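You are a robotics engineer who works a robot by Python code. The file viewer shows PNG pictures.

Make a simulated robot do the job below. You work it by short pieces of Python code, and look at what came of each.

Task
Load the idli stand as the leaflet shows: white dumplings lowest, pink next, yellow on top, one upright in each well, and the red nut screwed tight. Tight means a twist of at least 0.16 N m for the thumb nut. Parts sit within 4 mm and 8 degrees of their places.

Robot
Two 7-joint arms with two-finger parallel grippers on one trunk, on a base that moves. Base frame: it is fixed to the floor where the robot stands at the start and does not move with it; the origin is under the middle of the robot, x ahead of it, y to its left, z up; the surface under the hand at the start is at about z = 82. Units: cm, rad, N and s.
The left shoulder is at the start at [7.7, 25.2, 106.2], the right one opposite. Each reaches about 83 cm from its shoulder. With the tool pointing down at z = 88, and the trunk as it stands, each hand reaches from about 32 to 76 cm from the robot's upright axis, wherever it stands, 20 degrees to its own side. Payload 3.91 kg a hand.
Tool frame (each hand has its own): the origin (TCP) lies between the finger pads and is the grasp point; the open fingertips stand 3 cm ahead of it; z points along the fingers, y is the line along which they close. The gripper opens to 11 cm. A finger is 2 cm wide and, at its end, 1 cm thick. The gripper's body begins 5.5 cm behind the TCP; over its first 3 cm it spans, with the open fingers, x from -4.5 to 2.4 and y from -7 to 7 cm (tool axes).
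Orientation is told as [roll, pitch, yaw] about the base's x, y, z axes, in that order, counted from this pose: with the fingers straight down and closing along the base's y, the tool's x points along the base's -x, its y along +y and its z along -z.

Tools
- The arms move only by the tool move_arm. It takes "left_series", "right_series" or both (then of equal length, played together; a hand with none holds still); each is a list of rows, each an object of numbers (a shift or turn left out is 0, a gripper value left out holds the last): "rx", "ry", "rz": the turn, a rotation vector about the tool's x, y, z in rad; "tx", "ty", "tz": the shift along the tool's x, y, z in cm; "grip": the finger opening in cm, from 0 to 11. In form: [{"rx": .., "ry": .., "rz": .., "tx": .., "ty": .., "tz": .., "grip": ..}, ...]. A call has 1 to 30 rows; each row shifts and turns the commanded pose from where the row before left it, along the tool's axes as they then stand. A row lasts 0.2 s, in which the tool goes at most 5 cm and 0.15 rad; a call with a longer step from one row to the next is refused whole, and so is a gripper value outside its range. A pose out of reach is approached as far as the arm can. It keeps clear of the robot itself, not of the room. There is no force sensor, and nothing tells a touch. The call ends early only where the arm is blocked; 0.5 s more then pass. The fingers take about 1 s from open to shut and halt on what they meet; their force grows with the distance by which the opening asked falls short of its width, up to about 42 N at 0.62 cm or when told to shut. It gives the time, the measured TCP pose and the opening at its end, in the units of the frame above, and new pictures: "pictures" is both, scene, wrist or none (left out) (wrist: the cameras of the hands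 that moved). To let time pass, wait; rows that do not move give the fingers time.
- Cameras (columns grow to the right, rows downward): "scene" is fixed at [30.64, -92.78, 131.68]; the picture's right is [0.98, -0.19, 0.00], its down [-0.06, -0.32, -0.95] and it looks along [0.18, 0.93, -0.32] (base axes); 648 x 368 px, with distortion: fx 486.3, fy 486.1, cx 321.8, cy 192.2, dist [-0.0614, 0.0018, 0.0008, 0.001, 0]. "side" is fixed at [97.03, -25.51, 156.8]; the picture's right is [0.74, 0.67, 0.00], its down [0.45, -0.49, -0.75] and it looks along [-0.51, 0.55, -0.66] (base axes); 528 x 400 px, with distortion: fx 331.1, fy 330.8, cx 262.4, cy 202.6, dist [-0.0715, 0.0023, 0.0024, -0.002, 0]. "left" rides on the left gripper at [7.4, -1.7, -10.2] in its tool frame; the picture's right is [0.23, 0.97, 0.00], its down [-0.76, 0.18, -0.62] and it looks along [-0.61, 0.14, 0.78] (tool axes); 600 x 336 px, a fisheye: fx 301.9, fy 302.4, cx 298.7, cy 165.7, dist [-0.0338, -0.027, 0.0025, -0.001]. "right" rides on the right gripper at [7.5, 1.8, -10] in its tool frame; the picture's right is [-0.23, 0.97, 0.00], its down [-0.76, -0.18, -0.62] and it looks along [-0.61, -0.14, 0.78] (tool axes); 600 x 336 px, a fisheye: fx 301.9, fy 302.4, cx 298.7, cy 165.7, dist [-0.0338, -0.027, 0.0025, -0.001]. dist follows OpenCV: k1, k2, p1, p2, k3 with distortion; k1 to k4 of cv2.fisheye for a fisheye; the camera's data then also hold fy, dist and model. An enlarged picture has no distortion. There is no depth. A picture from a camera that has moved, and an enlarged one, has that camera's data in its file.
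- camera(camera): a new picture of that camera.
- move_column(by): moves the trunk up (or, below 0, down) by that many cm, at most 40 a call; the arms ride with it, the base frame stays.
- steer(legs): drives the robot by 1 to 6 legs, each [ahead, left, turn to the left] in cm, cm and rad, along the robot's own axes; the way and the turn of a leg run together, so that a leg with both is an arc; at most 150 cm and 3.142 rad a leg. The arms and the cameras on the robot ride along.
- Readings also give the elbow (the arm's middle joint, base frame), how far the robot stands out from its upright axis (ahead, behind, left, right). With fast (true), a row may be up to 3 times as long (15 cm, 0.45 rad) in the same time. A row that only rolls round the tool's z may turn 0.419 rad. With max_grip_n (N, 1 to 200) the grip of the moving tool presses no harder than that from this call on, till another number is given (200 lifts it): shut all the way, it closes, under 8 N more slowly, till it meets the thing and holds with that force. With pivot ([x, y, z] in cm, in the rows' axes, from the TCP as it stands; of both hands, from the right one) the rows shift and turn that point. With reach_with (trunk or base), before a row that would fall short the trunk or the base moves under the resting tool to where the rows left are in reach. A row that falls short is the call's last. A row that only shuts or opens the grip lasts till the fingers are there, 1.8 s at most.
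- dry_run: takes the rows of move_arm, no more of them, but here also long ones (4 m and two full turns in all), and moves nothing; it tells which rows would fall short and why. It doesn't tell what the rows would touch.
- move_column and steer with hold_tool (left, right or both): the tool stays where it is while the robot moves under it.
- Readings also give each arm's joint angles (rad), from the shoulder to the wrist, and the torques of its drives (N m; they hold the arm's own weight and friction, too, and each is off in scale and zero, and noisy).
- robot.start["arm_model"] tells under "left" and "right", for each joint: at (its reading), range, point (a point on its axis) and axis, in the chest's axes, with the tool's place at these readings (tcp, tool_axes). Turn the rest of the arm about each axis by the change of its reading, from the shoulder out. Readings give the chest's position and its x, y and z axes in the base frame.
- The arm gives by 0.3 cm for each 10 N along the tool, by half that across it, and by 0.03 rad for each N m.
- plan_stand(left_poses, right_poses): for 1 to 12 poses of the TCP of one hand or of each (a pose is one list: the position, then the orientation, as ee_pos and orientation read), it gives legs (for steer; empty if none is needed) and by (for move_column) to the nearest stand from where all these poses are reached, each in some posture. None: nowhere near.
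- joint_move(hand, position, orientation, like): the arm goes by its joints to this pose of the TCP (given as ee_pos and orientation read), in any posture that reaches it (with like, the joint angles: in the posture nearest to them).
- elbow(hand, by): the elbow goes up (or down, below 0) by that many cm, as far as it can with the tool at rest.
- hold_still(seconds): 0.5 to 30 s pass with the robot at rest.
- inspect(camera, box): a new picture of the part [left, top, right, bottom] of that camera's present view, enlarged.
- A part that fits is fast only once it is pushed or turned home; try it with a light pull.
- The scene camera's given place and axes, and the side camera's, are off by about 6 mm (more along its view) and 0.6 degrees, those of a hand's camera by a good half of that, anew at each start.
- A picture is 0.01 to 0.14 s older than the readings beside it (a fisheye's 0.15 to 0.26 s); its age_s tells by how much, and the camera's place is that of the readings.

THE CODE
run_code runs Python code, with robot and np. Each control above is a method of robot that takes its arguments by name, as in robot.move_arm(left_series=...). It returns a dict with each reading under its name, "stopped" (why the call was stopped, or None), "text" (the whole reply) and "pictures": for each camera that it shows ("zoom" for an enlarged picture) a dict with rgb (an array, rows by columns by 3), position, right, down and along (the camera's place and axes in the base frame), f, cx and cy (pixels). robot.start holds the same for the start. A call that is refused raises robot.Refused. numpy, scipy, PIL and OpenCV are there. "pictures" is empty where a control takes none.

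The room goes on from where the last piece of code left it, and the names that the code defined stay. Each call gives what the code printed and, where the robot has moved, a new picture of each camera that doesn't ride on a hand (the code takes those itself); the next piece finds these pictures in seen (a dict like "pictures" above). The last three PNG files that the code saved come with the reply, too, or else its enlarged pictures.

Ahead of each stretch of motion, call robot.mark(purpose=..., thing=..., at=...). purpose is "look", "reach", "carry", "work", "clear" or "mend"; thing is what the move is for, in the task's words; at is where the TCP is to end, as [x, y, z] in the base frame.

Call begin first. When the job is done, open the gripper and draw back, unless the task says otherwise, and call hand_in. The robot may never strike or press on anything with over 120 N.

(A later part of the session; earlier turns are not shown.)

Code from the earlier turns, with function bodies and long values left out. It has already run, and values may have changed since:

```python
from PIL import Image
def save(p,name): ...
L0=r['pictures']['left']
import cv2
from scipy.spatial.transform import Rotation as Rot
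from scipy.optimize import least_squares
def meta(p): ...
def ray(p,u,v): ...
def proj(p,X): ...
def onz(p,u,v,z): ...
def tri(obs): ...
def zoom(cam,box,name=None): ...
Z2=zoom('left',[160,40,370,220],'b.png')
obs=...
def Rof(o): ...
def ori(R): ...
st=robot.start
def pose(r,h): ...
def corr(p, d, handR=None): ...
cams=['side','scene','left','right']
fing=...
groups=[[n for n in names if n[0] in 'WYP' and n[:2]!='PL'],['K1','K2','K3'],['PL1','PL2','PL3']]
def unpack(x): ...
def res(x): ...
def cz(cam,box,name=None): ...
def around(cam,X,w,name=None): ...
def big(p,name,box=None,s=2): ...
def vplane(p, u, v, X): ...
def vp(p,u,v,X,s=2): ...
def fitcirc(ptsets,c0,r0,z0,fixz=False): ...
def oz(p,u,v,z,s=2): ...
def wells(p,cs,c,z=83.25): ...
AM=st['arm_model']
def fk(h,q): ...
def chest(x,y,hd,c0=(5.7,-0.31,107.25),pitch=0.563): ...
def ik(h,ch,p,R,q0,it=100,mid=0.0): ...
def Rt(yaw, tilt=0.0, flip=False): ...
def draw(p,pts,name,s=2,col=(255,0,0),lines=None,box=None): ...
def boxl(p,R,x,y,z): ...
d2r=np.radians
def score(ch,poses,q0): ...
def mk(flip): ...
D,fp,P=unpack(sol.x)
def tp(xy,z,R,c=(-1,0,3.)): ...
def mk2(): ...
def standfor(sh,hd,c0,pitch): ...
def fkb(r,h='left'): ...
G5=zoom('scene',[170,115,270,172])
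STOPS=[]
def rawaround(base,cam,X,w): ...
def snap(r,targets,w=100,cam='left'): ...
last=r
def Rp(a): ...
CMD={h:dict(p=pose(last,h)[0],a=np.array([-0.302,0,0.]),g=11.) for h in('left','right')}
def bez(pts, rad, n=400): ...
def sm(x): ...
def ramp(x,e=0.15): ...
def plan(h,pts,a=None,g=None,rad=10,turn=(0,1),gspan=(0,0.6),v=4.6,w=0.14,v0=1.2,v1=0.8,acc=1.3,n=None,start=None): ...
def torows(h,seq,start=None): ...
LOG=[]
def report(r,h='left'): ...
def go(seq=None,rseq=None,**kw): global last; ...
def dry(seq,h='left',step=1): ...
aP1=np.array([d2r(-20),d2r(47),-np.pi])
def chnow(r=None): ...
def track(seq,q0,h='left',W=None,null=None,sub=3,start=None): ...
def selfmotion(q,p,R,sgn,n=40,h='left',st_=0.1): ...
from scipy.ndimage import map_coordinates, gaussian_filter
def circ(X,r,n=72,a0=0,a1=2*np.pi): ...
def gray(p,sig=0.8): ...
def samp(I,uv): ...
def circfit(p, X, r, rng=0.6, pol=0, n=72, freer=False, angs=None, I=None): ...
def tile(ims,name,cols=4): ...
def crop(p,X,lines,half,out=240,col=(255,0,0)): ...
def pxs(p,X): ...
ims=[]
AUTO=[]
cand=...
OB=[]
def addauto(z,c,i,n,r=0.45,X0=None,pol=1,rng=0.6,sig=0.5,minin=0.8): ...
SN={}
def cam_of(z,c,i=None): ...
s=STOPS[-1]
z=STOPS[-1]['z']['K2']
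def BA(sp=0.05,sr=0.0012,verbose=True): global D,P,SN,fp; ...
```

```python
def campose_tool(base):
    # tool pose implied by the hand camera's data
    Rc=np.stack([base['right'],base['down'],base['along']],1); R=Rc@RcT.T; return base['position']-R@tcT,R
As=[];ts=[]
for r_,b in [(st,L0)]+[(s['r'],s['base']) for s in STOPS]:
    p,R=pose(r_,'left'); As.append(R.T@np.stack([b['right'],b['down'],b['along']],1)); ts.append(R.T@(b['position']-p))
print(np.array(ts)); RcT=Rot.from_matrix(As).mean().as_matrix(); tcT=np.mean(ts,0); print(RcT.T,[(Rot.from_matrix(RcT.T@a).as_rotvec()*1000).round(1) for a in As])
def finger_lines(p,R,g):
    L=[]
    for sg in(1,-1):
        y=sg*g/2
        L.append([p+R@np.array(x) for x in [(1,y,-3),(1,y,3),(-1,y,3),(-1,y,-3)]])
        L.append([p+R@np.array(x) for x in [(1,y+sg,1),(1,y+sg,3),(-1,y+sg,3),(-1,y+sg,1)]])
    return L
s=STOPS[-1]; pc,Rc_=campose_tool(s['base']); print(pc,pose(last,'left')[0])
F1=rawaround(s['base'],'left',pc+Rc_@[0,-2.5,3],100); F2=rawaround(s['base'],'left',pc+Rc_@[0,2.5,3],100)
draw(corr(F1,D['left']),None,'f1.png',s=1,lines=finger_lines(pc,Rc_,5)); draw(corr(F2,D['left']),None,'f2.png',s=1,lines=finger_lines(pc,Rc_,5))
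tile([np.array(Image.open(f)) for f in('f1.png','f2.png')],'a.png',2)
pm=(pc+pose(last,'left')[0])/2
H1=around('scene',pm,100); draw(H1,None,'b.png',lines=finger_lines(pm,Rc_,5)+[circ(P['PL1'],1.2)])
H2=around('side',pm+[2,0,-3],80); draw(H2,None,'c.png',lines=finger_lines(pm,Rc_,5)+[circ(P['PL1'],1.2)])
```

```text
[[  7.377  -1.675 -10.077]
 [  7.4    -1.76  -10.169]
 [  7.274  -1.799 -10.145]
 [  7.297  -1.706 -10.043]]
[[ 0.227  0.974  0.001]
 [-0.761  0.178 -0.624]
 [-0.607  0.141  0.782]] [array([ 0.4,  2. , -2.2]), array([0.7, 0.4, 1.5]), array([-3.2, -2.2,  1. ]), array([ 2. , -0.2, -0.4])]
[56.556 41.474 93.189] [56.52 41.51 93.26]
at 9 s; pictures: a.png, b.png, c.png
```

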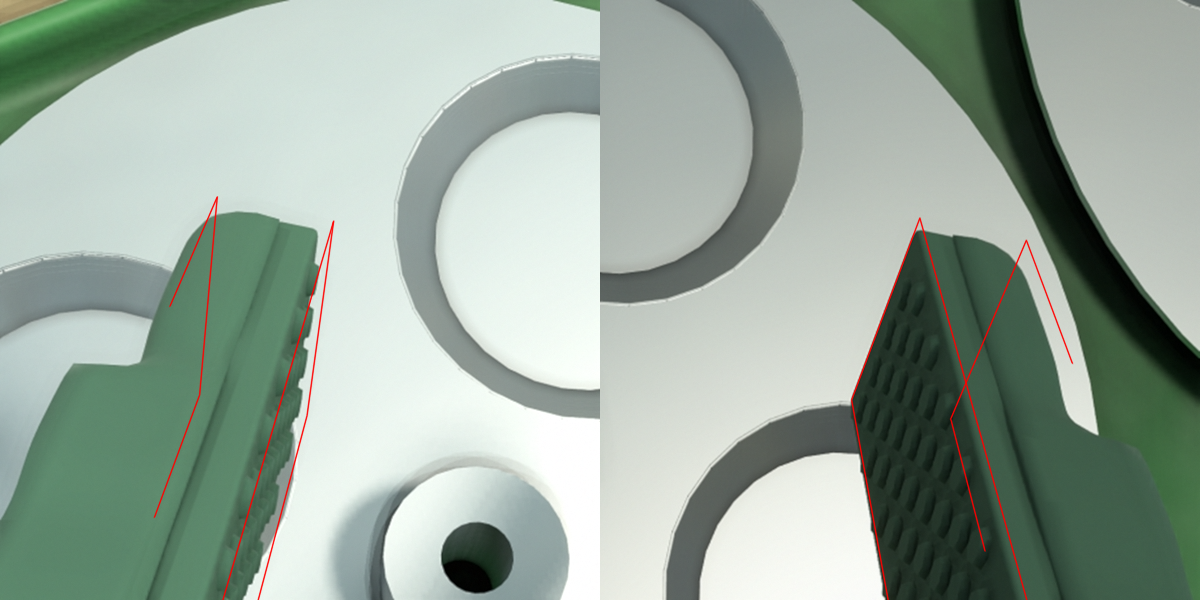

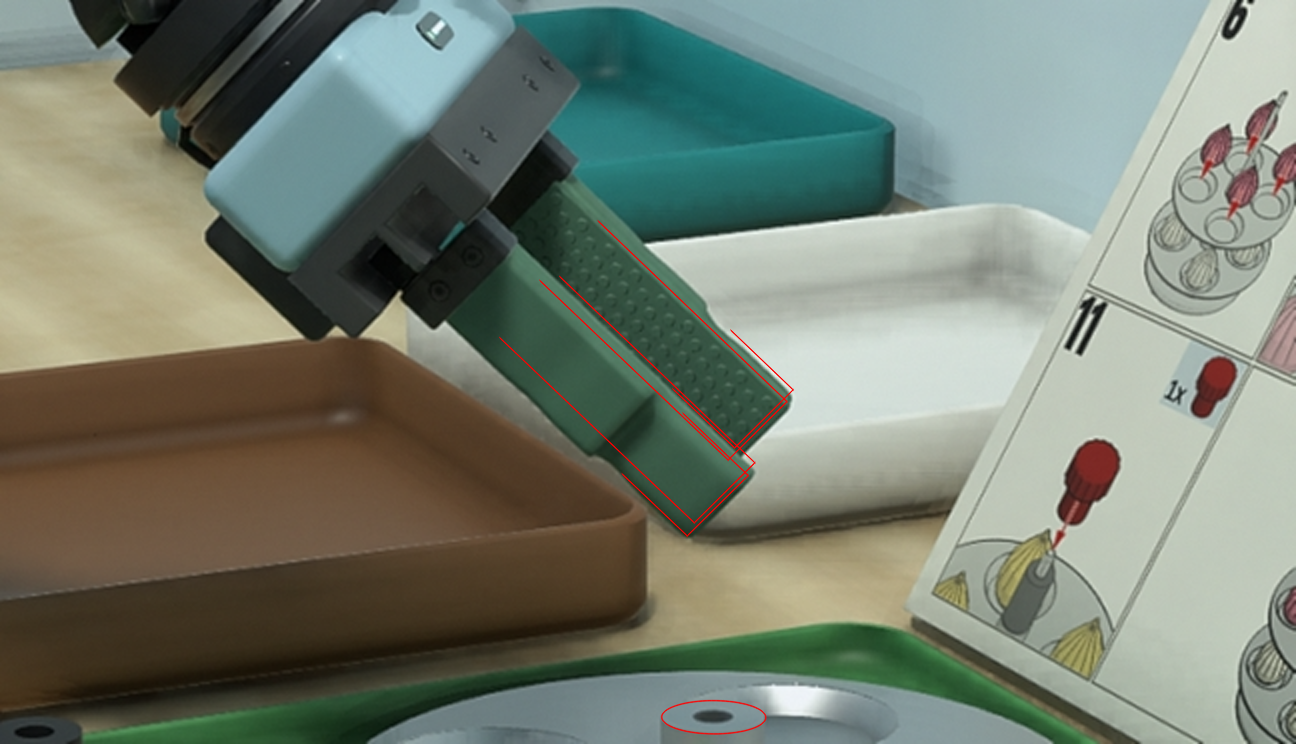

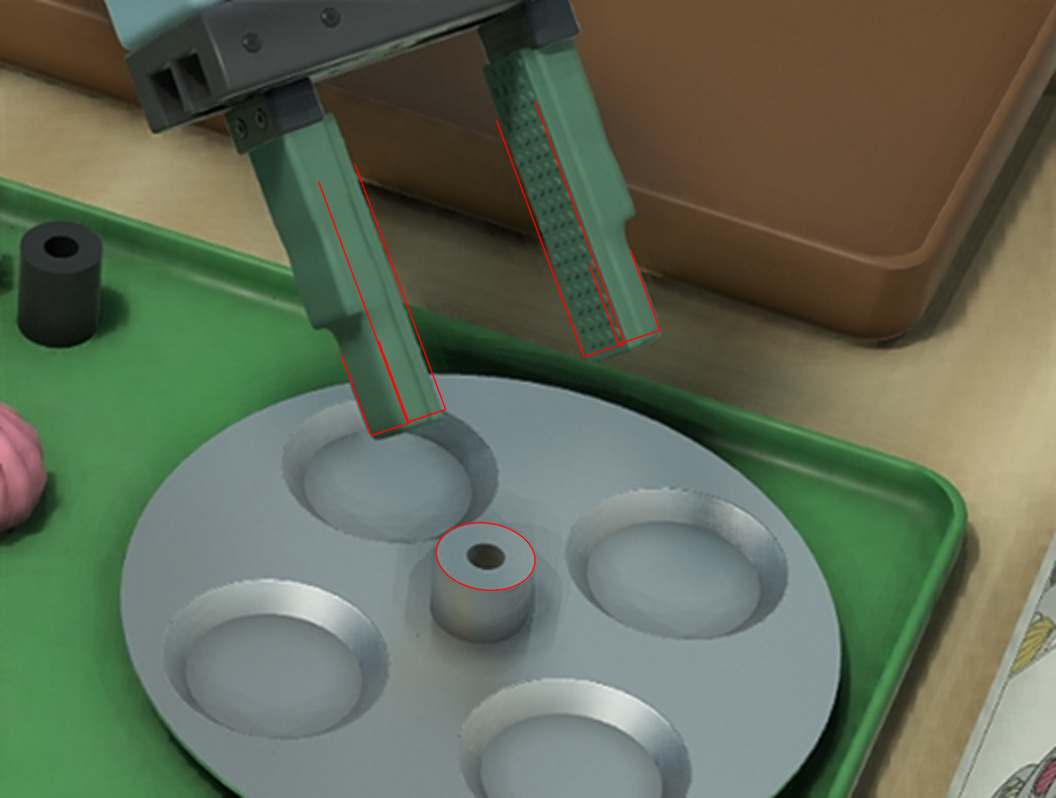

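```python
DZ=0.08
ROD=P['RT'][:2].copy()
def chain(h,start,segs):
    out=[];c=start
    for kw in segs:
        sq=plan(h,start=c,**kw); out.append(sq); c=sq[-1]
    return out
def simshow(chn,q,labels=None):
    rg=np.array(AM['left']['range'])
    for i,sq in enumerate(chn):
        o=track(sq,q); q=o[-1][0]; Q=np.array([x[0] for x in o]); m=np.minimum(Q-rg[:,0],rg[:,1]-Q).min(0); E=np.array([x[1] for x in o])
        print(labels[i] if labels else i,len(sq),'q',q.round(2),'el',o[-1][1].round(0),'lowest',E[E[:,2].argmin()].round(0),'margin %.2f J%d'%(m.min(),m.argmin()+1),'err %.2f'%max(x[2] for x in o))
    return q
g1=tp(P['PL1'],83.4,Rp(aP1)); aR1=aP1+[np.pi/2,0,0]
top=tp(ROD,104.5,Rp(aR1)); bot=tp(ROD,85.1,Rp(aR1)); V=lambda y:np.array([d2r(y),0,-np.pi])
W=lambda n,z:np.array([*P[n][:2],z]); up=np.array([0,0,1.])
segs=[dict(pts=[g1]),dict(pts=[g1+19*up,top],a=aR1,rad=16,turn=(.1,1)),dict(pts=[bot]),dict(pts=[bot+[-2,-6,7],W('W1',100),W('W1',86)],a=V(17),turn=(.1,.85))]
lab=['pick','top','bot','W1']
for n,an in (('W2',60),('W3',150),('W4',-30),('K1',-120)):
    w=np.array([*(ROD+5.4*np.array([np.cos(d2r(an)),np.sin(d2r(an))])),88]); pv=segs[-1]['pts'][-1]
    segs+=[dict(pts=[pv+19*up,w+19*up,w],a=V(15),turn=(.1,.8)),dict(pts=[w+19*up,W(n,104),W(n,86)],a=V(0),turn=(.2,.9))]; lab+=['well',n]
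a3=np.array([d2r(-20),d2r(35),-np.pi]); g3=tp(P['PL3'],83.4,Rp(a3)); a3r=a3+[np.pi/2,0,0]
segs+=[dict(pts=[segs[-1]['pts'][-1]+15*up,g3+12*up,g3],a=a3),dict(pts=[g3+20*up,tp(ROD,104.5,Rp(a3r))],a=a3r,rad=18,turn=(.1,1)),dict(pts=[W('N',104),W('N',87)],a=V(-30))]; lab+=['PL3','top','nut']
chn=chain('left',CMD['left'],segs)
sm_=selfmotion(np.array(last['left_joint angles']),CMD['left']['p'],Rp(aP1),1)
for tz in (92,104,110):
    q=last['left_joint angles'] if tz==92 else next(x[0] for x in sm_ if x[1][2]>tz)
    print('elbow',tz,np.round(q,2)); simshow(chn,q,lab)
save(s['base'],'a.png')
```

```text
elbow 92 [ 0.4   0.84  0.25  2.2  -2.37  1.31  0.28]
pick 4 q [ 0.3   0.75  0.21  2.11 -2.46  1.13  0.19] el [17. 60. 90.] lowest [17. 60. 90.] margin 0.33 J4 err 0.00
top 19 q [ 0.01  0.79  1.7   1.9  -2.79  1.83  0.28] el [10. 65. 95.] lowest [18. 60. 91.] margin 0.03 J6 err 0.00
bot 7 q [ 0.05  0.41  1.46  1.83 -2.86  1.34  0.33] el [ 5. 56. 87.] lowest [ 5. 56. 87.] margin 0.00 J5 err 0.33
W1 17 q [-0.51  1.59  0.61  2.37 -1.83  1.32  1.44] el [ 24.  68. 113.] lowest [ 3. 55. 87.] margin 0.00 J5 err 2.16
well 22 q [-0.73  1.26  1.19  0.61 -1.62  1.47 -0.68] el [ 15.  70. 110.] lowest [ 14.  70. 108.] margin 0.00 J6 err 2.89
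W2 23 q [-1.15  1.84  1.26  2.38 -1.84  1.34  1.42] el [ 32.  64. 113.] lowest [ 14.  71. 111.] margin 0.00 J1 err 0.49
well 23 q [-0.79  0.96  1.39  1.   -1.77  1.54 -0.6 ] el [  5.  70. 108.] lowest [  5.  70. 108.] margin 0.00 J6 err 0.93
W3 26 q [-1.15  2.3   1.32  2.14 -1.75  1.35  1.62] el [ 41.  52. 112.] lowest [  5.  70. 109.] margin 0.00 J1 err 0.92
well 25 q [-0.83  1.06  1.3   1.18 -1.69  1.5  -0.31] el [  8.  70. 110.] lowest [  8.  70. 110.] margin 0.00 J6 err 0.78
W4 26 q [-1.15  2.5   1.34  1.96 -1.71  1.35  1.64] el [ 43.  46. 112.] lowest [  8.  70. 110.] margin 0.00 J1 err 0.91
well 26 q [-0.81  0.82  1.38  1.42 -1.77  1.57 -0.31] el [  0.  68. 108.] lowest [  0.  68. 108.] margin 0.00 J6 err 0.95
K1 20 q [-1.15  1.62  1.29  2.24 -1.78  1.32  1.05] el [ 25.  68. 113.] lowest [  0.  69. 108.] margin 0.00 J1 err 0.35
PL3 17 q [-1.15  2.57  1.34  1.35 -2.18  0.98  1.18] el [ 44.  44. 112.] lowest [ 44.  44. 112.] margin 0.00 J1 err 12.70
top 27 q [-0.79  0.8   1.84  1.72 -2.18  1.64  0.7 ] el [ -1.  68. 108.] lowest [  1.  69. 108.] margin 0.00 J1 err 11.85
nut 28 q [-1.15  2.57  1.46  1.22 -1.61  1.42  0.87] el [ 44.  44. 113.] lowest [ -0.  68. 107.] margin 0.00 J1 err 25.18
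elbow 104 [ 0.21  1.27  0.16  2.2  -2.32  0.96  0.64]
pick 4 q [ 0.23  1.15 -0.    2.11 -2.47  0.85  0.6 ] el [ 20.  67. 100.] lowest [ 20.  67. 100.] margin 0.33 J4 err 0.00
top 19 q [-0.2   0.77  1.72  1.9  -2.65  1.76  0.42] el [ 6. 66. 97.] lowest [ 8. 65. 95.] margin 0.10 J4 err 0.00
bot 7 q [-0.08  0.42  1.41  1.83 -2.82  1.3   0.45] el [ 2. 57. 89.] lowest [ 2. 57. 89.] margin 0.04 J5 err 0.00
W1 17 q [-0.51  1.59  0.62  2.37 -1.83  1.32  1.44] el [ 24.  68. 113.] lowest [ 1. 56. 89.] margin 0.00 J6 err 1.34
well 22 q [-0.73  1.26  1.19  0.61 -1.62  1.47 -0.68] el [ 15.  70. 110.] lowest [ 14.  70. 108.] margin 0.00 J6 err 2.88
W2 23 q [-1.15  1.84  1.26  2.38 -1.84  1.34  1.42] el [ 32.  64. 113.] lowest [ 14.  71. 111.] margin 0.00 J1 err 0.49
well 23 q [-0.79  0.96  1.39  1.   -1.77  1.54 -0.6 ] el [  5.  70. 108.] lowest [  5.  70. 108.] margin 0.00 J6 err 0.93
W3 26 q [-1.15  2.3   1.32  2.14 -1.75  1.35  1.62] el [ 41.  52. 112.] lowest [  5.  70. 109.] margin 0.00 J1 err 0.92
well 25 q [-0.83  1.06  1.3   1.18 -1.69  1.5  -0.31] el [  8.  70. 110.] lowest [  8.  70. 110.] margin 0.00 J6 err 0.78
W4 26 q [-1.15  2.5   1.34  1.96 -1.71  1.35  1.64] el [ 43.  46. 112.] lowest [  8.  70. 110.] margin 0.00 J1 err 0.91
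well 26 q [-0.81  0.82  1.38  1.42 -1.77  1.57 -0.31] el [  0.  68. 108.] lowest [  0.  68. 108.] margin 0.00 J6 err 0.95
K1 20 q [-1.15  1.62  1.29  2.24 -1.78  1.32  1.05] el [ 25.  68. 113.] lowest [  0.  69. 108.] margin 0.00 J1 err 0.35
PL3 17 q [-1.15  2.57  1.34  1.35 -2.18  0.98  1.18] el [ 44.  44. 112.] lowest [ 44.  44. 112.] margin 0.00 J1 err 12.70
top 27 q [-0.79  0.8   1.84  1.72 -2.18  1.64  0.7 ] el [ -1.  68. 108.] lowest [  1.  69. 108.] margin 0.00 J1 err 11.85
nut 28 q [-1.15  2.57  1.46  1.22 -1.61  1.42  0.87] el [ 44.  44. 113.] lowest [ -0.  68. 107.] margin 0.00 J1 err 25.18
elbow 110 [ 0.02  1.47  0.23  2.2  -2.35  0.8   0.83]
pick 4 q [-0.41  1.75  0.27  2.11 -2.84  0.54  1.46] el [ 28.  67. 116.] lowest [ 23.  69. 112.] margin 0.02 J5 err 0.00
top 19 q [ 1.22  2.57 -1.48  1.9  -1.95  0.6   1.4 ] el [  0.  62. 133.] lowest [ 25.  68. 116.] margin 0.00 J2 err 2.72
bot 7 q [ 1.67  2.32 -1.97  1.83 -2.65  0.69  1.83] el [  0.  68. 120.] lowest [  0.  68. 120.] margin 0.00 J2 err 0.36
W1 17 q [-0.03  1.65  0.1   2.37 -1.81  1.25  1.46] el [ 25.  68. 115.] lowest [ 24.  68. 115.] margin 0.00 J4 err 0.00
well 22 q [-0.73  1.26  1.19  0.61 -1.62  1.47 -0.68] el [ 15.  70. 110.] lowest [ 18.  69. 106.] margin 0.00 J6 err 3.84
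W2 23 q [-1.15  1.84  1.26  2.38 -1.84  1.34  1.42] el [ 32.  64. 113.] lowest [ 14.  71. 111.] margin 0.00 J1 err 0.49
well 23 q [-0.79  0.96  1.39  1.   -1.77  1.54 -0.6 ] el [  5.  70. 108.] lowest [  5.  70. 108.] margin 0.00 J6 err 0.93
W3 26 q [-1.15  2.3   1.32  2.14 -1.75  1.35  1.62] el [ 41.  52. 112.] lowest [  5.  70. 109.] margin 0.00 J1 err 0.92
well 25 q [-0.83  1.06  1.3   1.18 -1.69  1.5  -0.31] el [  8.  70. 110.] lowest [  8.  70. 110.] margin 0.00 J6 err 0.78
W4 26 q [-1.15  2.5   1.34  1.96 -1.71  1.35  1.64] el [ 43.  46. 112.] lowest [  8.  70. 110.] margin 0.00 J1 err 0.91
well 26 q [-0.81  0.82  1.38  1.42 -1.77  1.57 -0.31] el [  0.  68. 108.] lowest [  0.  68. 108.] margin 0.00 J6 err 0.95
K1 20 q [-1.15  1.62  1.29  2.24 -1.78  1.32  1.05] el [ 25.  68. 113.] lowest [  0.  69. 108.] margin 0.00 J1 err 0.35
PL3 17 q [-1.15  2.57  1.34  1.35 -2.18  0.98  1.18] el [ 44.  44. 112.] lowest [ 44.  44. 112.] margin 0.00 J1 err 12.70
top 27 q [-0.79  0.8   1.84  1.72 -2.18  1.64  0.7 ] el [ -1.  68. 108.] lowest [  1.  69. 108.] margin 0.00 J1 err 11.85
nut 28 q [-1.15  2.57  1.46  1.22 -1.61  1.42  0.87] el [ 44.  44. 113.] lowest [ -0.  68. 107.] margin 0.00 J1 err 25.18
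at 9 s; pictures: a.png
```

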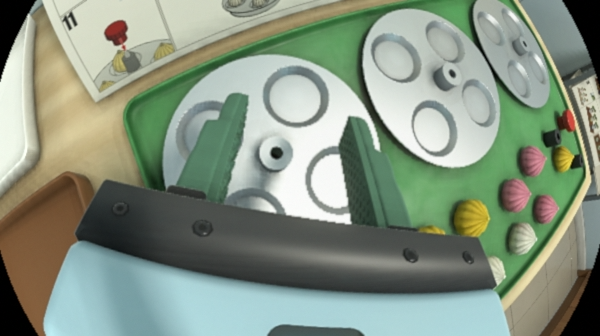

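```python
def track(seq,q0,h='left',sub=3):
    cp,cR=chnow(); q=np.array(q0,float); rg=np.array(AM[h]['range']); out=[]
    for s in seq:
        pt=cR.T@(s['p']-cp); Rt_=cR.T@Rp(s['a'])
        for k in range(sub+3):
            a,B,pts,ax=fk(h,q)
            e=np.concatenate([(pt-a)/100,Rot.from_matrix(Rt_@B.T).as_rotvec()])
            J=np.concatenate([np.cross(ax,a-pts)/100,ax],1).T; w=np.ones(7)
            for it in range(3):
                dq=w*(J.T@np.linalg.solve((J*w)@J.T+1e-5*np.eye(6),e))/max(sub-k,1)
                bad=((q+dq<rg[:,0])|(q+dq>rg[:,1]))&(w>0)
                if not bad.any(): break
                w[bad]=0
            q=np.clip(q+dq,rg[:,0],rg[:,1])
        out.append((q.copy(),cp+cR@pts[3],np.linalg.norm(e[:3])*100))
    return out
sm_=selfmotion(np.array(last['left_joint angles']),CMD['left']['p'],Rp(aP1),1,n=55)
for x in sm_[::3]: print(x[0].round(2),x[1].round(1))
for j1 in (1.3,2.0):
    q=next((x[0] for x in sm_ if x[0][0]>j1),None)
    if q is not None: print('J1',j1,np.round(q,2)); simshow(chn,q,lab)
save(s['base'],'a.png')
```

```text
[ 0.37  0.9   0.24  2.2  -2.35  1.25  0.32] [20.  62.4 93.8]
[ 0.29  1.08  0.19  2.2  -2.32  1.11  0.48] [20.4 65.7 98.8]
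[ 0.21  1.27  0.16  2.2  -2.32  0.96  0.64] [ 21.2  67.8 104.3]
[ 0.08  1.43  0.19  2.2  -2.34  0.83  0.79] [ 22.2  68.6 109.4]
[-0.13  1.51  0.34  2.2  -2.37  0.77  0.88] [ 22.8  68.7 111.7]
[-0.34  1.53  0.55  2.2  -2.37  0.75  0.91] [ 23.   68.7 112.5]
[-0.56  1.54  0.75  2.2  -2.38  0.74  0.92] [ 23.1  68.6 112.9]
[-0.77  1.55  0.96  2.2  -2.38  0.74  0.93] [ 23.1  68.6 113.1]
[-0.99  1.55  1.17  2.2  -2.38  0.73  0.93] [ 23.2  68.6 113.3]
[-1.15  1.55  1.34  2.2  -2.39  0.73  0.94] [ 23.2  68.6 113.4]
[-1.15  1.55  1.34  2.2  -2.39  0.73  0.94] [ 23.2  68.6 113.4]
[-1.15  1.55  1.34  2.2  -2.39  0.73  0.94] [ 23.2  68.6 113.4]
[-1.15  1.55  1.34  2.2  -2.39  0.73  0.94] [ 23.2  68.6 113.4]
[-1.15  1.55  1.34  2.2  -2.39  0.73  0.94] [ 23.2  68.6 113.4]
[-1.15  1.55  1.34  2.2  -2.39  0.73  0.94] [ 23.2  68.6 113.4]
[-1.15  1.55  1.34  2.2  -2.39  0.73  0.94] [ 23.2  68.6 113.4]
[-1.15  1.55  1.34  2.2  -2.39  0.73  0.94] [ 23.2  68.6 113.4]
[-1.15  1.55  1.34  2.2  -2.39  0.73  0.94] [ 23.2  68.6 113.4]
[-1.15  1.55  1.34  2.2  -2.39  0.73  0.94] [ 23.2  68.6 113.4]
at 9 s; pictures: a.png
```

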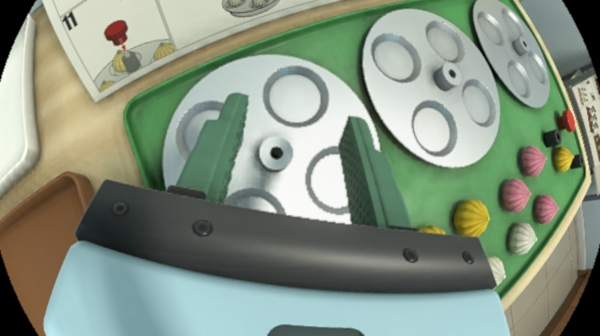

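```python
qg=track(chn[0],last['left_joint angles'])[-1][0]
smg=selfmotion(qg,g1,Rp(aP1),1,n=50)
for x in smg[9::3]: print(x[0].round(2),x[1].round(1))
for j1 in (1.2,1.9):
    q=next((x[0] for x in smg if x[0][0]>j1),None)
    print('J1',j1,np.round(q,2)); simshow(chn[1:],q,lab[1:])
# joint-space way from here
q0=np.array(last['left_joint angles']); cp,cR=chnow()
qt=ik('left',(cp,cR),CMD['left']['p']-[0,0,1],Rp(aP1),[1.7,1.55,-1.85,2.15,-2.7,0.6,1.2])[0]; print(qt)
for t in np.linspace(0,1,7): p_,R_,_,_=fk('left',q0+(qt-q0)*t); print((cp+cR@(p_+R_@[-1,0,3])).round(1))
save(s['base'],'a.png')
```

```text
[ 0.27  1.32 -0.15  2.11 -2.52  0.75  0.8 ] [ 21.9  67.7 105. ]
[ 0.39  1.42 -0.33  2.11 -2.57  0.68  0.94] [ 23.2  68.  108. ]
[ 0.57  1.47 -0.55  2.11 -2.61  0.65  1.02] [ 23.9  68.  109.5]
[ 0.77  1.49 -0.76  2.11 -2.63  0.64  1.06] [ 24.4  67.9 110.3]
[ 0.97  1.5  -0.98  2.11 -2.64  0.63  1.1 ] [ 24.6  67.8 110.9]
[ 1.18  1.51 -1.2   2.11 -2.66  0.62  1.12] [ 24.8  67.8 111.3]
[ 1.39  1.51 -1.41  2.11 -2.67  0.61  1.14] [ 25.   67.7 111.7]
[ 1.6   1.51 -1.63  2.11 -2.68  0.61  1.16] [ 25.2  67.7 112. ]
[ 1.8   1.51 -1.84  2.11 -2.69  0.6   1.18] [ 25.4  67.6 112.3]
[ 2.01  1.51 -2.06  2.11 -2.7   0.6   1.21] [ 25.5  67.6 112.7]
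[ 2.22  1.5  -2.27  2.11 -2.72  0.59  1.23] [ 25.8  67.5 113.2]
[ 2.42  1.48 -2.49  2.11 -2.74  0.58  1.28] [ 26.1  67.3 113.8]
[ 2.48  1.47 -2.57  2.11 -2.75  0.57  1.3 ] [ 26.3  67.2 114.1]
[ 2.48  1.47 -2.57  2.11 -2.75  0.57  1.3 ] [ 26.3  67.2 114.1]
J1 1.2 [ 1.25  1.51 -1.27  2.11 -2.66  0.62  1.13]
top 19 q [ 1.63  2.56 -1.42  1.9  -2.04  0.94  1.18] el [ -5.  64. 125.] lowest [ 24.  68. 112.] margin 0.01 J2 err 0.00
bot 7 q [ 1.95  2.41 -1.98  1.83 -2.59  0.81  1.53] el [ -3.  67. 115.] lowest [ -3.  67. 115.] margin 0.02 J2 err 0.00
W1 17 q [ 1.06  1.56 -0.95  2.37 -1.83  1.34  1.43] el [ 24.  68. 113.] lowest [ 24.  68. 113.] margin 0.00 J2 err 0.00
well 22 q [ 1.9   1.82 -1.97  0.61 -1.11  1.31 -0.72] el [ 15.  71. 114.] lowest [ 24.  68. 114.] margin 0.09 J4 err 0.00
W2 23 q [ 1.08  1.24 -0.88  2.38 -1.92  1.61  1.33] el [ 29.  64. 105.] lowest [ 29.  64. 105.] margin 0.08 J4 err 0.00
well 23 q [ 1.98  2.13 -1.85  1.   -1.37  1.32 -0.6 ] el [  5.  70. 114.] lowest [ 29.  64. 105.] margin 0.08 J4 err 0.00
W3 26 q [ 1.43  0.81 -1.17  2.14 -1.94  1.73  1.51] el [ 38.  52. 101.] lowest [ 38.  52. 101.] margin 0.00 J6 err 0.00
well 25 q [ 1.88  2.03 -1.79  1.18 -1.36  1.27 -0.33] el [  9.  71. 115.] lowest [ 38.  52. 102.] margin 0.00 J6 err 0.00
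W4 26 q [ 1.54  0.63 -1.26  1.96 -1.94  1.72  1.55] el [ 41.  46. 101.] lowest [ 41.  46. 101.] margin 0.00 J6 err 0.00
well 26 q [ 2.05  2.28 -1.79  1.42 -1.55  1.36 -0.3 ] el [  1.  69. 113.] lowest [ 41.  46. 102.] margin 0.00 J6 err 0.00
K1 20 q [ 1.41  1.52 -1.26  2.24 -1.79  1.35  1.04] el [ 25.  68. 112.] lowest [ 25.  68. 112.] margin 0.23 J4 err 0.00
PL3 17 q [ 1.66  0.36 -1.32  1.28 -2.42  1.17  0.93] el [ 43.  37. 103.] lowest [ 43.  37. 103.] margin 0.20 J4 err 0.00
top 27 q [ 1.88  2.44 -1.31  1.72 -1.89  1.3   0.87] el [ -4.  67. 118.] lowest [ 43.  37. 104.] margin 0.08 J4 err 0.00
nut 28 q [ 1.78 -0.04 -1.32  0.81 -1.93  1.58  0.6 ] el [ 41.  24. 107.] lowest [ 41.  24. 107.] margin 0.01 J6 err 0.00
J1 1.9 [ 1.94  1.51 -1.99  2.11 -2.7   0.6   1.2 ]
top 19 q [ 2.24  2.47 -1.38  1.9  -2.26  1.39  0.87] el [ -5.  67. 110.] lowest [ -2.  68. 109.] margin 0.10 J2 err 0.00
bot 7 q [ 2.43  2.56 -1.93  1.83 -2.62  1.04  1.06] el [ -6.  64. 103.] lowest [ -6.  64. 103.] margin 0.00 J2 err 0.00
W1 17 q [ 1.06  1.56 -0.95  2.37 -1.83  1.34  1.43] el [ 24.  68. 113.] lowest [ -6.  64. 105.] margin 0.00 J2 err 0.00
well 22 q [ 1.9   1.82 -1.97  0.61 -1.11  1.31 -0.72] el [ 15.  71. 114.] lowest [ 24.  68. 114.] margin 0.09 J4 err 0.00
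W2 23 q [ 1.08  1.24 -0.88  2.38 -1.92  1.61  1.33] el [ 29.  64. 105.] lowest [ 29.  64. 105.] margin 0.08 J4 err 0.00
well 23 q [ 1.98  2.13 -1.85  1.   -1.37  1.32 -0.6 ] el [  5.  70. 114.] lowest [ 29.  64. 105.] margin 0.08 J4 err 0.00
W3 26 q [ 1.43  0.81 -1.17  2.14 -1.94  1.73  1.51] el [ 38.  52. 101.] lowest [ 38.  52. 101.] margin 0.00 J6 err 0.00
well 25 q [ 1.88  2.03 -1.79  1.18 -1.37  1.27 -0.32] el [  9.  71. 115.] lowest [ 38.  52. 102.] margin 0.00 J6 err 0.00
W4 26 q [ 1.54  0.63 -1.26  1.96 -1.94  1.72  1.55] el [ 41.  46. 101.] lowest [ 41.  46. 101.] margin 0.00 J6 err 0.00
well 26 q [ 2.05  2.28 -1.79  1.42 -1.55  1.36 -0.3 ] el [  1.  69. 113.] lowest [ 41.  46. 102.] margin 0.00 J6 err 0.00
K1 20 q [ 1.41  1.52 -1.26  2.24 -1.79  1.35  1.04] el [ 25.  68. 112.] lowest [ 25.  68. 112.] margin 0.23 J4 err 0.00
PL3 17 q [ 1.66  0.36 -1.32  1.28 -2.41  1.17  0.93] el [ 43.  37. 103.] lowest [ 43.  37. 103.] margin 0.20 J4 err 0.00
top 27 q [ 1.88  2.43 -1.31  1.72 -1.89  1.3   0.87] el [ -4.  67. 118.] lowest [ 43.  37. 104.] margin 0.08 J4 err 0.00
nut 28 q [ 1.78 -0.04 -1.32  0.81 -1.93  1.58  0.6 ] el [ 41.  24. 107.] lowest [ 41.  24. 107.] margin 0.01 J6 err 0.00
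[ 1.861  1.582 -1.711  2.195 -2.428  0.71   0.972]
[57.9 41.  90.5]
[59.6 33.4 93.3]
[59.8 29.3 94.4]
[59.8 28.8 94.2]
[59.7 31.4 93.1]
[59.2 36.  91.5]
[57.8 41.1 89.4]
at 9 s; pictures: a.png
```

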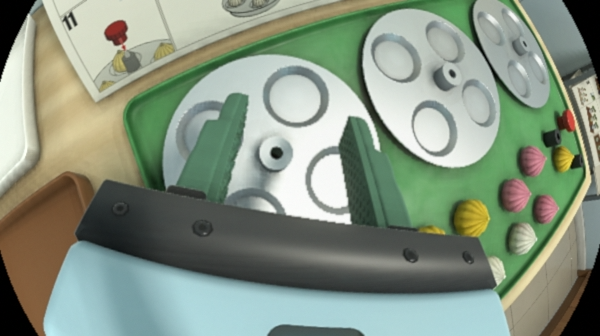

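```python
for yw in (-10,0):
  aP=np.array([d2r(yw),d2r(47),-np.pi]); g=tp(P['PL1'],83.4,Rp(aP)); aR=aP+[np.pi/2,0,0]
  for hh in (7,3):
    sq=plan('left',[g+hh*up],a=aP); qg=track(sq,last['left_joint angles'])[-1]
    smg=selfmotion(qg[0],g+hh*up,Rp(aP),1,n=45)
    print(yw,hh,'el0',qg[1].round(1),[(round(float(x[0][0]),2),round(float(x[0][1]),2),round(float(x[1][2]),1)) for x in smg[9::5]])
  q=next((x[0] for x in smg if x[0][0]>1.4),None)
  c=chain('left',sq[-1],[dict(pts=[g]),dict(pts=[g+19*up,tp(ROD,104.5,Rp(aR))],a=aR,rad=16,turn=(.1,1)),dict(pts=[tp(ROD,85.1,Rp(aR))])])
  simshow(c,q)
save(s['base'],'a.png')
```

```text
-10 7 el0 [20.9 59.6 91.2] [(0.42, 1.4, 108.0), (0.71, 1.5, 111.3), (1.05, 1.53, 112.3), (1.4, 1.54, 112.7), (1.75, 1.54, 113.1), (2.1, 1.54, 113.4), (2.45, 1.53, 113.9), (2.72, 1.51, 114.5)]
-10 3 el0 [18.9 58.7 89.6] [(0.4, 1.32, 105.1), (0.67, 1.45, 109.1), (1.0, 1.48, 110.7), (1.35, 1.5, 111.6), (1.69, 1.5, 112.3), (2.04, 1.5, 113.0), (2.38, 1.47, 114.0), (2.57, 1.45, 114.9)]
0 3 q [ 1.37  1.47 -1.38  2.15 -2.77  0.82  1.35] el [ 26.  67. 111.] lowest [ 26.  67. 111.] margin 0.10 J5 err 0.00
1 19 q [ 1.73  2.48 -1.39  1.89 -2.14  1.2   1.31] el [ -4.  66. 122.] lowest [ 26.  67. 111.] margin 0.07 J4 err 0.00
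2 7 q [ 1.97  2.35 -1.98  1.82 -2.59  0.99  1.67] el [ -2.  68. 114.] lowest [ -2.  68. 114.] margin 0.09 J2 err 0.00
0 7 el0 [22.2 57.9 90.2] [(0.64, 1.31, 105.4), (0.94, 1.42, 109.1), (1.27, 1.46, 110.9), (1.61, 1.47, 112.1), (1.96, 1.47, 113.1), (2.3, 1.45, 114.4), (2.63, 1.41, 116.2), (2.68, 1.4, 116.7)]
0 3 el0 [19.9 56.9 88.4] [(0.56, 1.25, 102.9), (0.84, 1.37, 107.2), (1.17, 1.42, 109.3), (1.51, 1.43, 110.8), (1.84, 1.43, 112.2), (2.18, 1.41, 113.7), (2.5, 1.35, 116.1), (2.54, 1.34, 116.5)]
0 3 q [ 1.39  1.4  -1.39  2.17 -2.8   1.04  1.5 ] el [ 28.  66. 110.] lowest [ 28.  66. 110.] margin 0.06 J5 err 0.00
1 19 q [ 1.76  2.4  -1.37  1.86 -2.19  1.38  1.45] el [ -2.  67. 121.] lowest [ 27.  66. 110.] margin 0.07 J4 err 0.00
2 7 q [ 1.93  2.27 -1.97  1.79 -2.53  1.13  1.83] el [  1.  69. 115.] lowest [  1.  69. 115.] margin 0.17 J2 err 0.00
at 9 s; pictures: a.png
```

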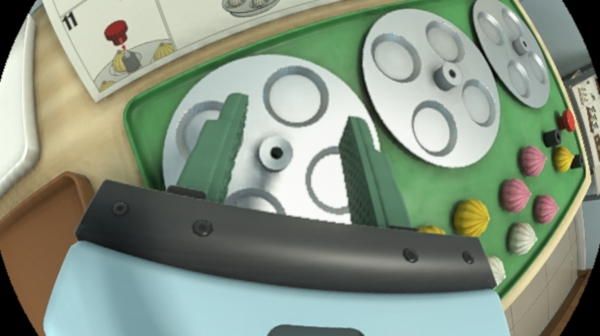

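```python
OFF=np.array([0.12,-0.11,0.0])
aP1=np.array([d2r(-7),d2r(47),-np.pi]); g1=tp(P['PL1'],83.4,Rp(aP1)); aR1=aP1+[np.pi/2,0,0]
robot.mark(purpose='reach',thing='first plate',at=[float(x) for x in g1])
r=go(plan('left',[g1+5.5*up-OFF],a=aP1))
r=robot.elbow(hand='left',by=float(111.7-r['left_elbow'][2])); last=r; print(r['text'][:200]); report(r)
s=snap(last,{n:P[n] for n in ('PL1','PL2')},w=110)
draw(corr(s['z']['PL1'],D['left']),None,'b.png',s=1,lines=[circ(P['PL1'],1.2)])
```

```text
left t 10.3 stopped None pos [56.59 41.46 91.79] err [ 0.1  -0.13  0.11] rot err [ 0.001 -0.005 -0.003] grip 4.99 
   q [0.44, 0.759, 0.164, 2.236, -2.637, 1.4, 0.492] tau [7.87, 9.55, 4.99, 5.14, -0.22, -0.75, -0.07] elbow [20.32, 58.97, 90.31] chest z 115.09
time: 13.0
left_ee_pos: [56.5, 41.45, 91.73]
left_orientation: [-0.002, 0.821, 3.014]
left_grip_width: 4.99
left_joint angles: [1.094, 1.496, -0.932, 2.236, -2.59, 0.97, 1.243]
left_joint torques: [8.
left t 13.0 stopped None pos [56.5  41.45 91.73] err [ 0.01 -0.14  0.05] rot err [ 0.001 -0.001 -0.004] grip 4.99 
   q [1.094, 1.496, -0.932, 2.236, -2.59, 0.97, 1.243] tau [8.11, 9.37, 7.17, 1.67, -0.54, -0.26, -0.06] elbow [25.06, 67.66, 111.29] chest z 115.07
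at 13 s; pictures: scene, side, b.png
```

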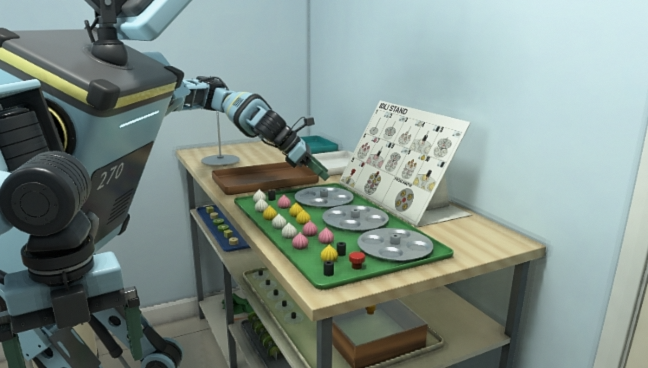

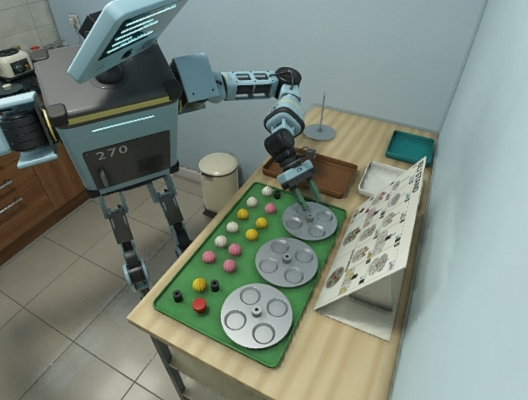

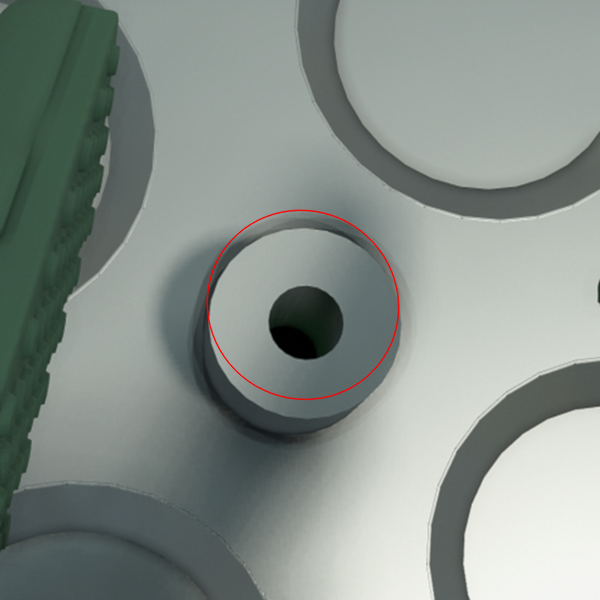

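```python
for rr in [LOG[0][1],LOG[1][1],last]: print(rr['right_ee_pos'],rr['right_orientation'],rr['right_joint angles'],rr['chest position'],rr['chest axes'][0],rr['robot x, y, heading'])
for s_ in STOPS:
    r_=s_['r']; p,R=pose(r_,'left'); pc,Rc_=campose_tool(s_['base']); pf,Rf=fkb(r_)
    rv=lambda A:(Rot.from_matrix(A@R.T).as_rotvec()*1000).round(1)
    print('cam-read',(pc-p).round(2),rv(Rc_),' fk-read',(pf-p).round(2),rv(Rf))
i=len(STOPS)
for n in('PL1','PL2'): print(addauto(s['z'][n],'left',i,n))
so=BA(0.07,0.0015)
save(s['base'],'a.png')
```

```text
[12.82, -43.88, 96.98] [0.003, 0.002, -1.201] [2.25, 1.789, -1.695, 2.091, -1.564, 1.672, -1.939] [1.92, 13.93, 115.09] [0.8553, -0.2674, -0.4439] [-2.54, 15.47, -0.302]
[12.83, -43.87, 96.99] [0.003, 0.0, -1.201] [2.25, 1.789, -1.695, 2.091, -1.564, 1.672, -1.937] [1.91, 13.92, 115.09] [0.8553, -0.2674, -0.4438] [-2.54, 15.47, -0.302]
[12.82, -43.87, 97.02] [0.003, 0.0, -1.201] [2.258, 1.789, -1.7, 2.091, -1.564, 1.676, -1.937] [1.9, 13.92, 115.07] [0.8552, -0.2673, -0.444] [-2.54, 15.47, -0.302]
cam-read [-0.07 -0.02  0.06] [ 1.1  1.  -1. ]  fk-read [-0.13  0.01  0.07] [1.4 1.2 0.1]
cam-read [ 0.07 -0.11  0.06] [-1.3 -3.1 -2.2]  fk-read [ 0.09 -0.03  0.07] [-1.8 -2.2 -0.2]
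cam-read [ 0.04 -0.04 -0.07] [-0.3 -1.9  0.8]  fk-read [-0.04 -0.04  0.05] [0.5 0.6 0.7]
cam-read [-0.02 -0.06 -0.  ] [-1.4 -1.7 -0.2]  fk-read [0.03 0.03 0.04] [ 0.7 -0.4  1.6]
(np.True_, array([57.877, 41.26 , 84.911]), np.float64(0.46604360822847835), 1.0)
(np.True_, array([62.887, 23.311, 84.899]), np.float64(0.46451316915483276), 1.0)
cost 38.1 273 fp [-0.044  0.042  0.008]
side [ 0.25   0.054 -0.313] [ 2.5  7.7 -0.6] sd [0.24 0.2  0.2 ] [1.6 2.3 2. ]
scene [ 0.549  0.491 -0.286] [-3.1 -2.6 -4.3] sd [0.21 0.22 0.27] [1.1 1.6 1.5]
left [ 0.141  0.026 -0.237] [ 2.2 -2.9  4. ] sd [0.04 0.07 0.16] [1.5 1.2 1.6]
right [0.058 0.71  0.399] [-2.9 -2.7  1.5] sd [0.07 0.09 0.16] [2.6 2.8 2.2]
 stop 0 [-0.001  0.042  0.046] [-0.5 -0.7  1.3]
 stop 1 [-0.009 -0.032 -0.024] [ 0.4  1.  -0.5]
 stop 2 [ 0.048 -0.059 -0.003] [ 0.7 -0.4 -1. ]
 stop 3 [ 0.069  0.147 -0.081] [-0.6  1.   0.4]
 stop 4 [ 0.003 -0.093  0.051] [ 0.5 -0.5  0.5]
K1 [42.61 43.55 84.79] [0.08 0.04 0.17]
PL1 [58.   41.27 84.98] [0.09 0.04 0.16]
PL3 [67.94  5.63 84.98] [0.1  0.08 0.16]
RB [27.26 92.08 83.92] [0.13 0.19 0.19]
RT [ 27.26  92.08 101.3 ] [0.13 0.19 0.18]
W1 [38.98 42.51 85.89] [0.1  0.13 0.17]
big [('side', None, 'P4', array([-1.6,  0.3])), ('side', None, 'P3', array([-1.9,  0. ])), ('side', None, 'Y4', array([-2.1,  0.6])), ('side', None, 'Y4', array([-2. ,  1.3])), ('left', 0, 'Y1', array([-2. , -0.1])), ('right', None, 'N', array([0. , 3.5])), ('left', 0, 'RT', array([-1.6,  1.1])), ('left', 0, 'RB', array([1.7, 1.2])), ('left', 3, 'Y4', array([-1.7, -1.1]))]
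at 13 s; pictures: a.png
```

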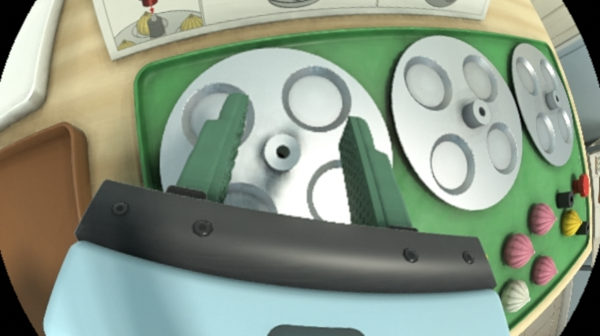

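```python
z0=s['z']['PL1']; X0=circfit(corr(z0,D['left']),P['PL1'],0.45,pol=1,freer=True)
z1=rawaround(s['base'],'left',P['PL1'],110); X1=circfit(corr(z1,D['left']),P['PL1'],0.45,pol=1,freer=True)
r=robot.hold_still(seconds=0.5); last=r; report(r)
z2=rawaround(s['base'],'left',P['PL1'],110); X2=circfit(corr(z2,D['left']),P['PL1'],0.45,pol=1,freer=True)
for z,X in((z0,X0),(z1,X1),(z2,X2)): print(z['position'],z['cx'],z['cy'],z['age_s'],X[0],proj(corr(z,D['left']),X[0])[0]-[z['cx'],z['cy']])
save(z2,'a.png')
```

```text
left t 13.5 stopped None pos [56.44 41.49 91.69] err [-0.05 -0.1   0.01] rot err [ 0.003 -0.001 -0.004] grip 4.99 
   q [1.093, 1.497, -0.929, 2.236, -2.588, 0.969, 1.241] tau [8.09, 9.27, 7.26, 1.75, -0.53, -0.27, -0.05] elbow [25.3, 67.91, 110.96] chest z 115.08
[ 54.3   43.41 103.98] 387.4 392.9 0.203 [57.899 41.268 84.976] [-81.707 -70.727]
[ 54.3   43.41 103.98] 387.6 382.1 0.203 [57.901 41.27  84.976] [-82.047 -71.044]
[ 54.33  43.49 103.98] 387.6 382.1 0.179 [58.011 41.285 84.976] [-75.501 -74.066]
at 13 s; pictures: scene, side, a.png
```

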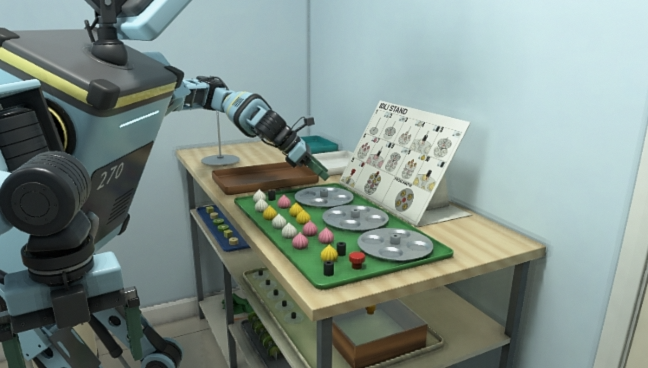

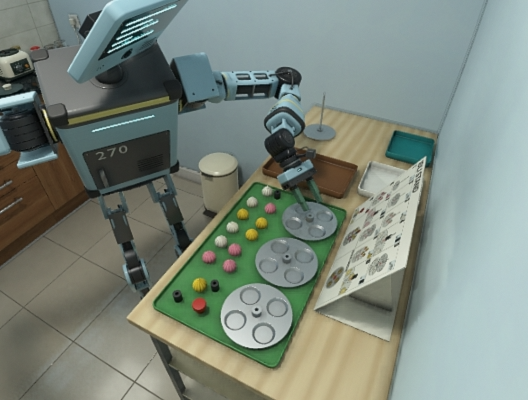

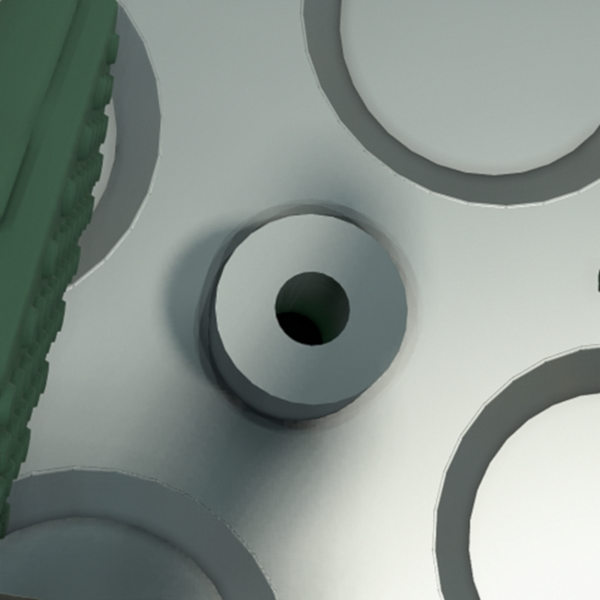

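```python
def fused(r,base):
    p,R=pose(r,'left'); pc,Rc_=campose_tool(base); pf,Rf=fkb(r); U,_,Vt=np.linalg.svd(Rf); Rf=U@Vt; U,_,Vt=np.linalg.svd(Rc_); Rc_=U@Vt
    return 0.3*p+0.3*pc+0.4*pf, Rot.from_matrix([R,Rc_,Rf]).mean(weights=[.25,.3,.45]).as_matrix()
def setpose(z,p,R):
    z['position']=p+R@tcT; z['right'],z['down'],z['along']=(R@RcT).T; return z
def look(targets={},w=100,wait=0.5):
    global last
    if wait: last=robot.hold_still(seconds=wait)
    base=robot.camera(camera='left')['pictures']['left']; p,R=fused(last,base)
    s={'r':last,'raw':meta(base),'base':setpose(base,p,R),'z':{},'p':p,'R':R,'cmd':dict(CMD['left'])}
    for n,X in targets.items(): lz(s,n,X,w)
    STOPS.append(s); s['i']=len(STOPS); c=CMD['left']
    print('stop',s['i'],'fused',p.round(2),'- cmd',(p-c['p']).round(3),(Rot.from_matrix(R@Rp(c['a']).T).as_rotvec()*1000).round(1),'grip',last['left_grip_width'])
    return s
def lz(s,n,X,w=100):
    s['z'][n]=setpose(rawaround(s['base'],'left',np.array(X,float),w),s['p'],s['R']); return cam_of(s['z'][n],'left')
# down-weight the unsettled stops, add the settled one
OB=[o for o in OB if not(o[1]=='left' and o[2]==4)]
s=look({n:P[n] for n in('PL1','PL2')},110,wait=0)
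for n in('PL1','PL2'): print(addauto(s['z'][n],'left',s['i'],n))
OFF=s['p']-CMD['left']['p']
X=circfit(cam_of(s['z']['PL1'],'left'),P['PL1'],0.45,pol=1)[0]
g1=tp(X,83.4,Rp(aP1))
robot.mark(purpose='reach',thing='first plate',at=[float(x) for x in g1])
r=go(plan('left',[g1-OFF],g=3.3,gspan=(0,1),v=2.5,v1=0.5))
s=look({'PL1':P['PL1']},110)
pm,Rm=s['p'],s['R']
H1=around('scene',P['PL1'],70); draw(H1,None,'b.png',lines=finger_lines(pm,Rm,3.3)+[circ(P['PL1'],1.2)])
draw(cam_of(s['z']['PL1'],'left'),None,'a.png',s=1,lines=[circ(P['PL1'],1.2)])
```

```text
stop 5 fused [56.52 41.49 91.77] - cmd [ 0.029 -0.104  0.093] [ 1.7 -2.5 -3.9] grip 4.99
(np.True_, array([57.986, 41.299, 84.976]), np.float64(0.46413381849722457), 1.0)
(np.True_, array([62.968, 23.448, 84.966]), np.float64(0.4605122273053067), 1.0)
left t 15.0 stopped None pos [56.38 41.53 86.11] err [-0.06 -0.06  0.03] rot err [ 0.    -0.005 -0.004] grip 3.31 
   q [0.991, 1.433, -0.979, 2.164, -2.77, 0.902, 1.333] tau [8.37, 10.27, 6.79, 2.37, -0.42, -0.3, -0.02] elbow [25.92, 67.16, 108.92] chest z 115.08
stop 6 fused [56.43 41.57 86.15] - cmd [-0.009 -0.021  0.07 ] [ 0.5 -4.2 -4.1] grip 3.31
at 16 s; pictures: scene, side, b.png, a.png
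```

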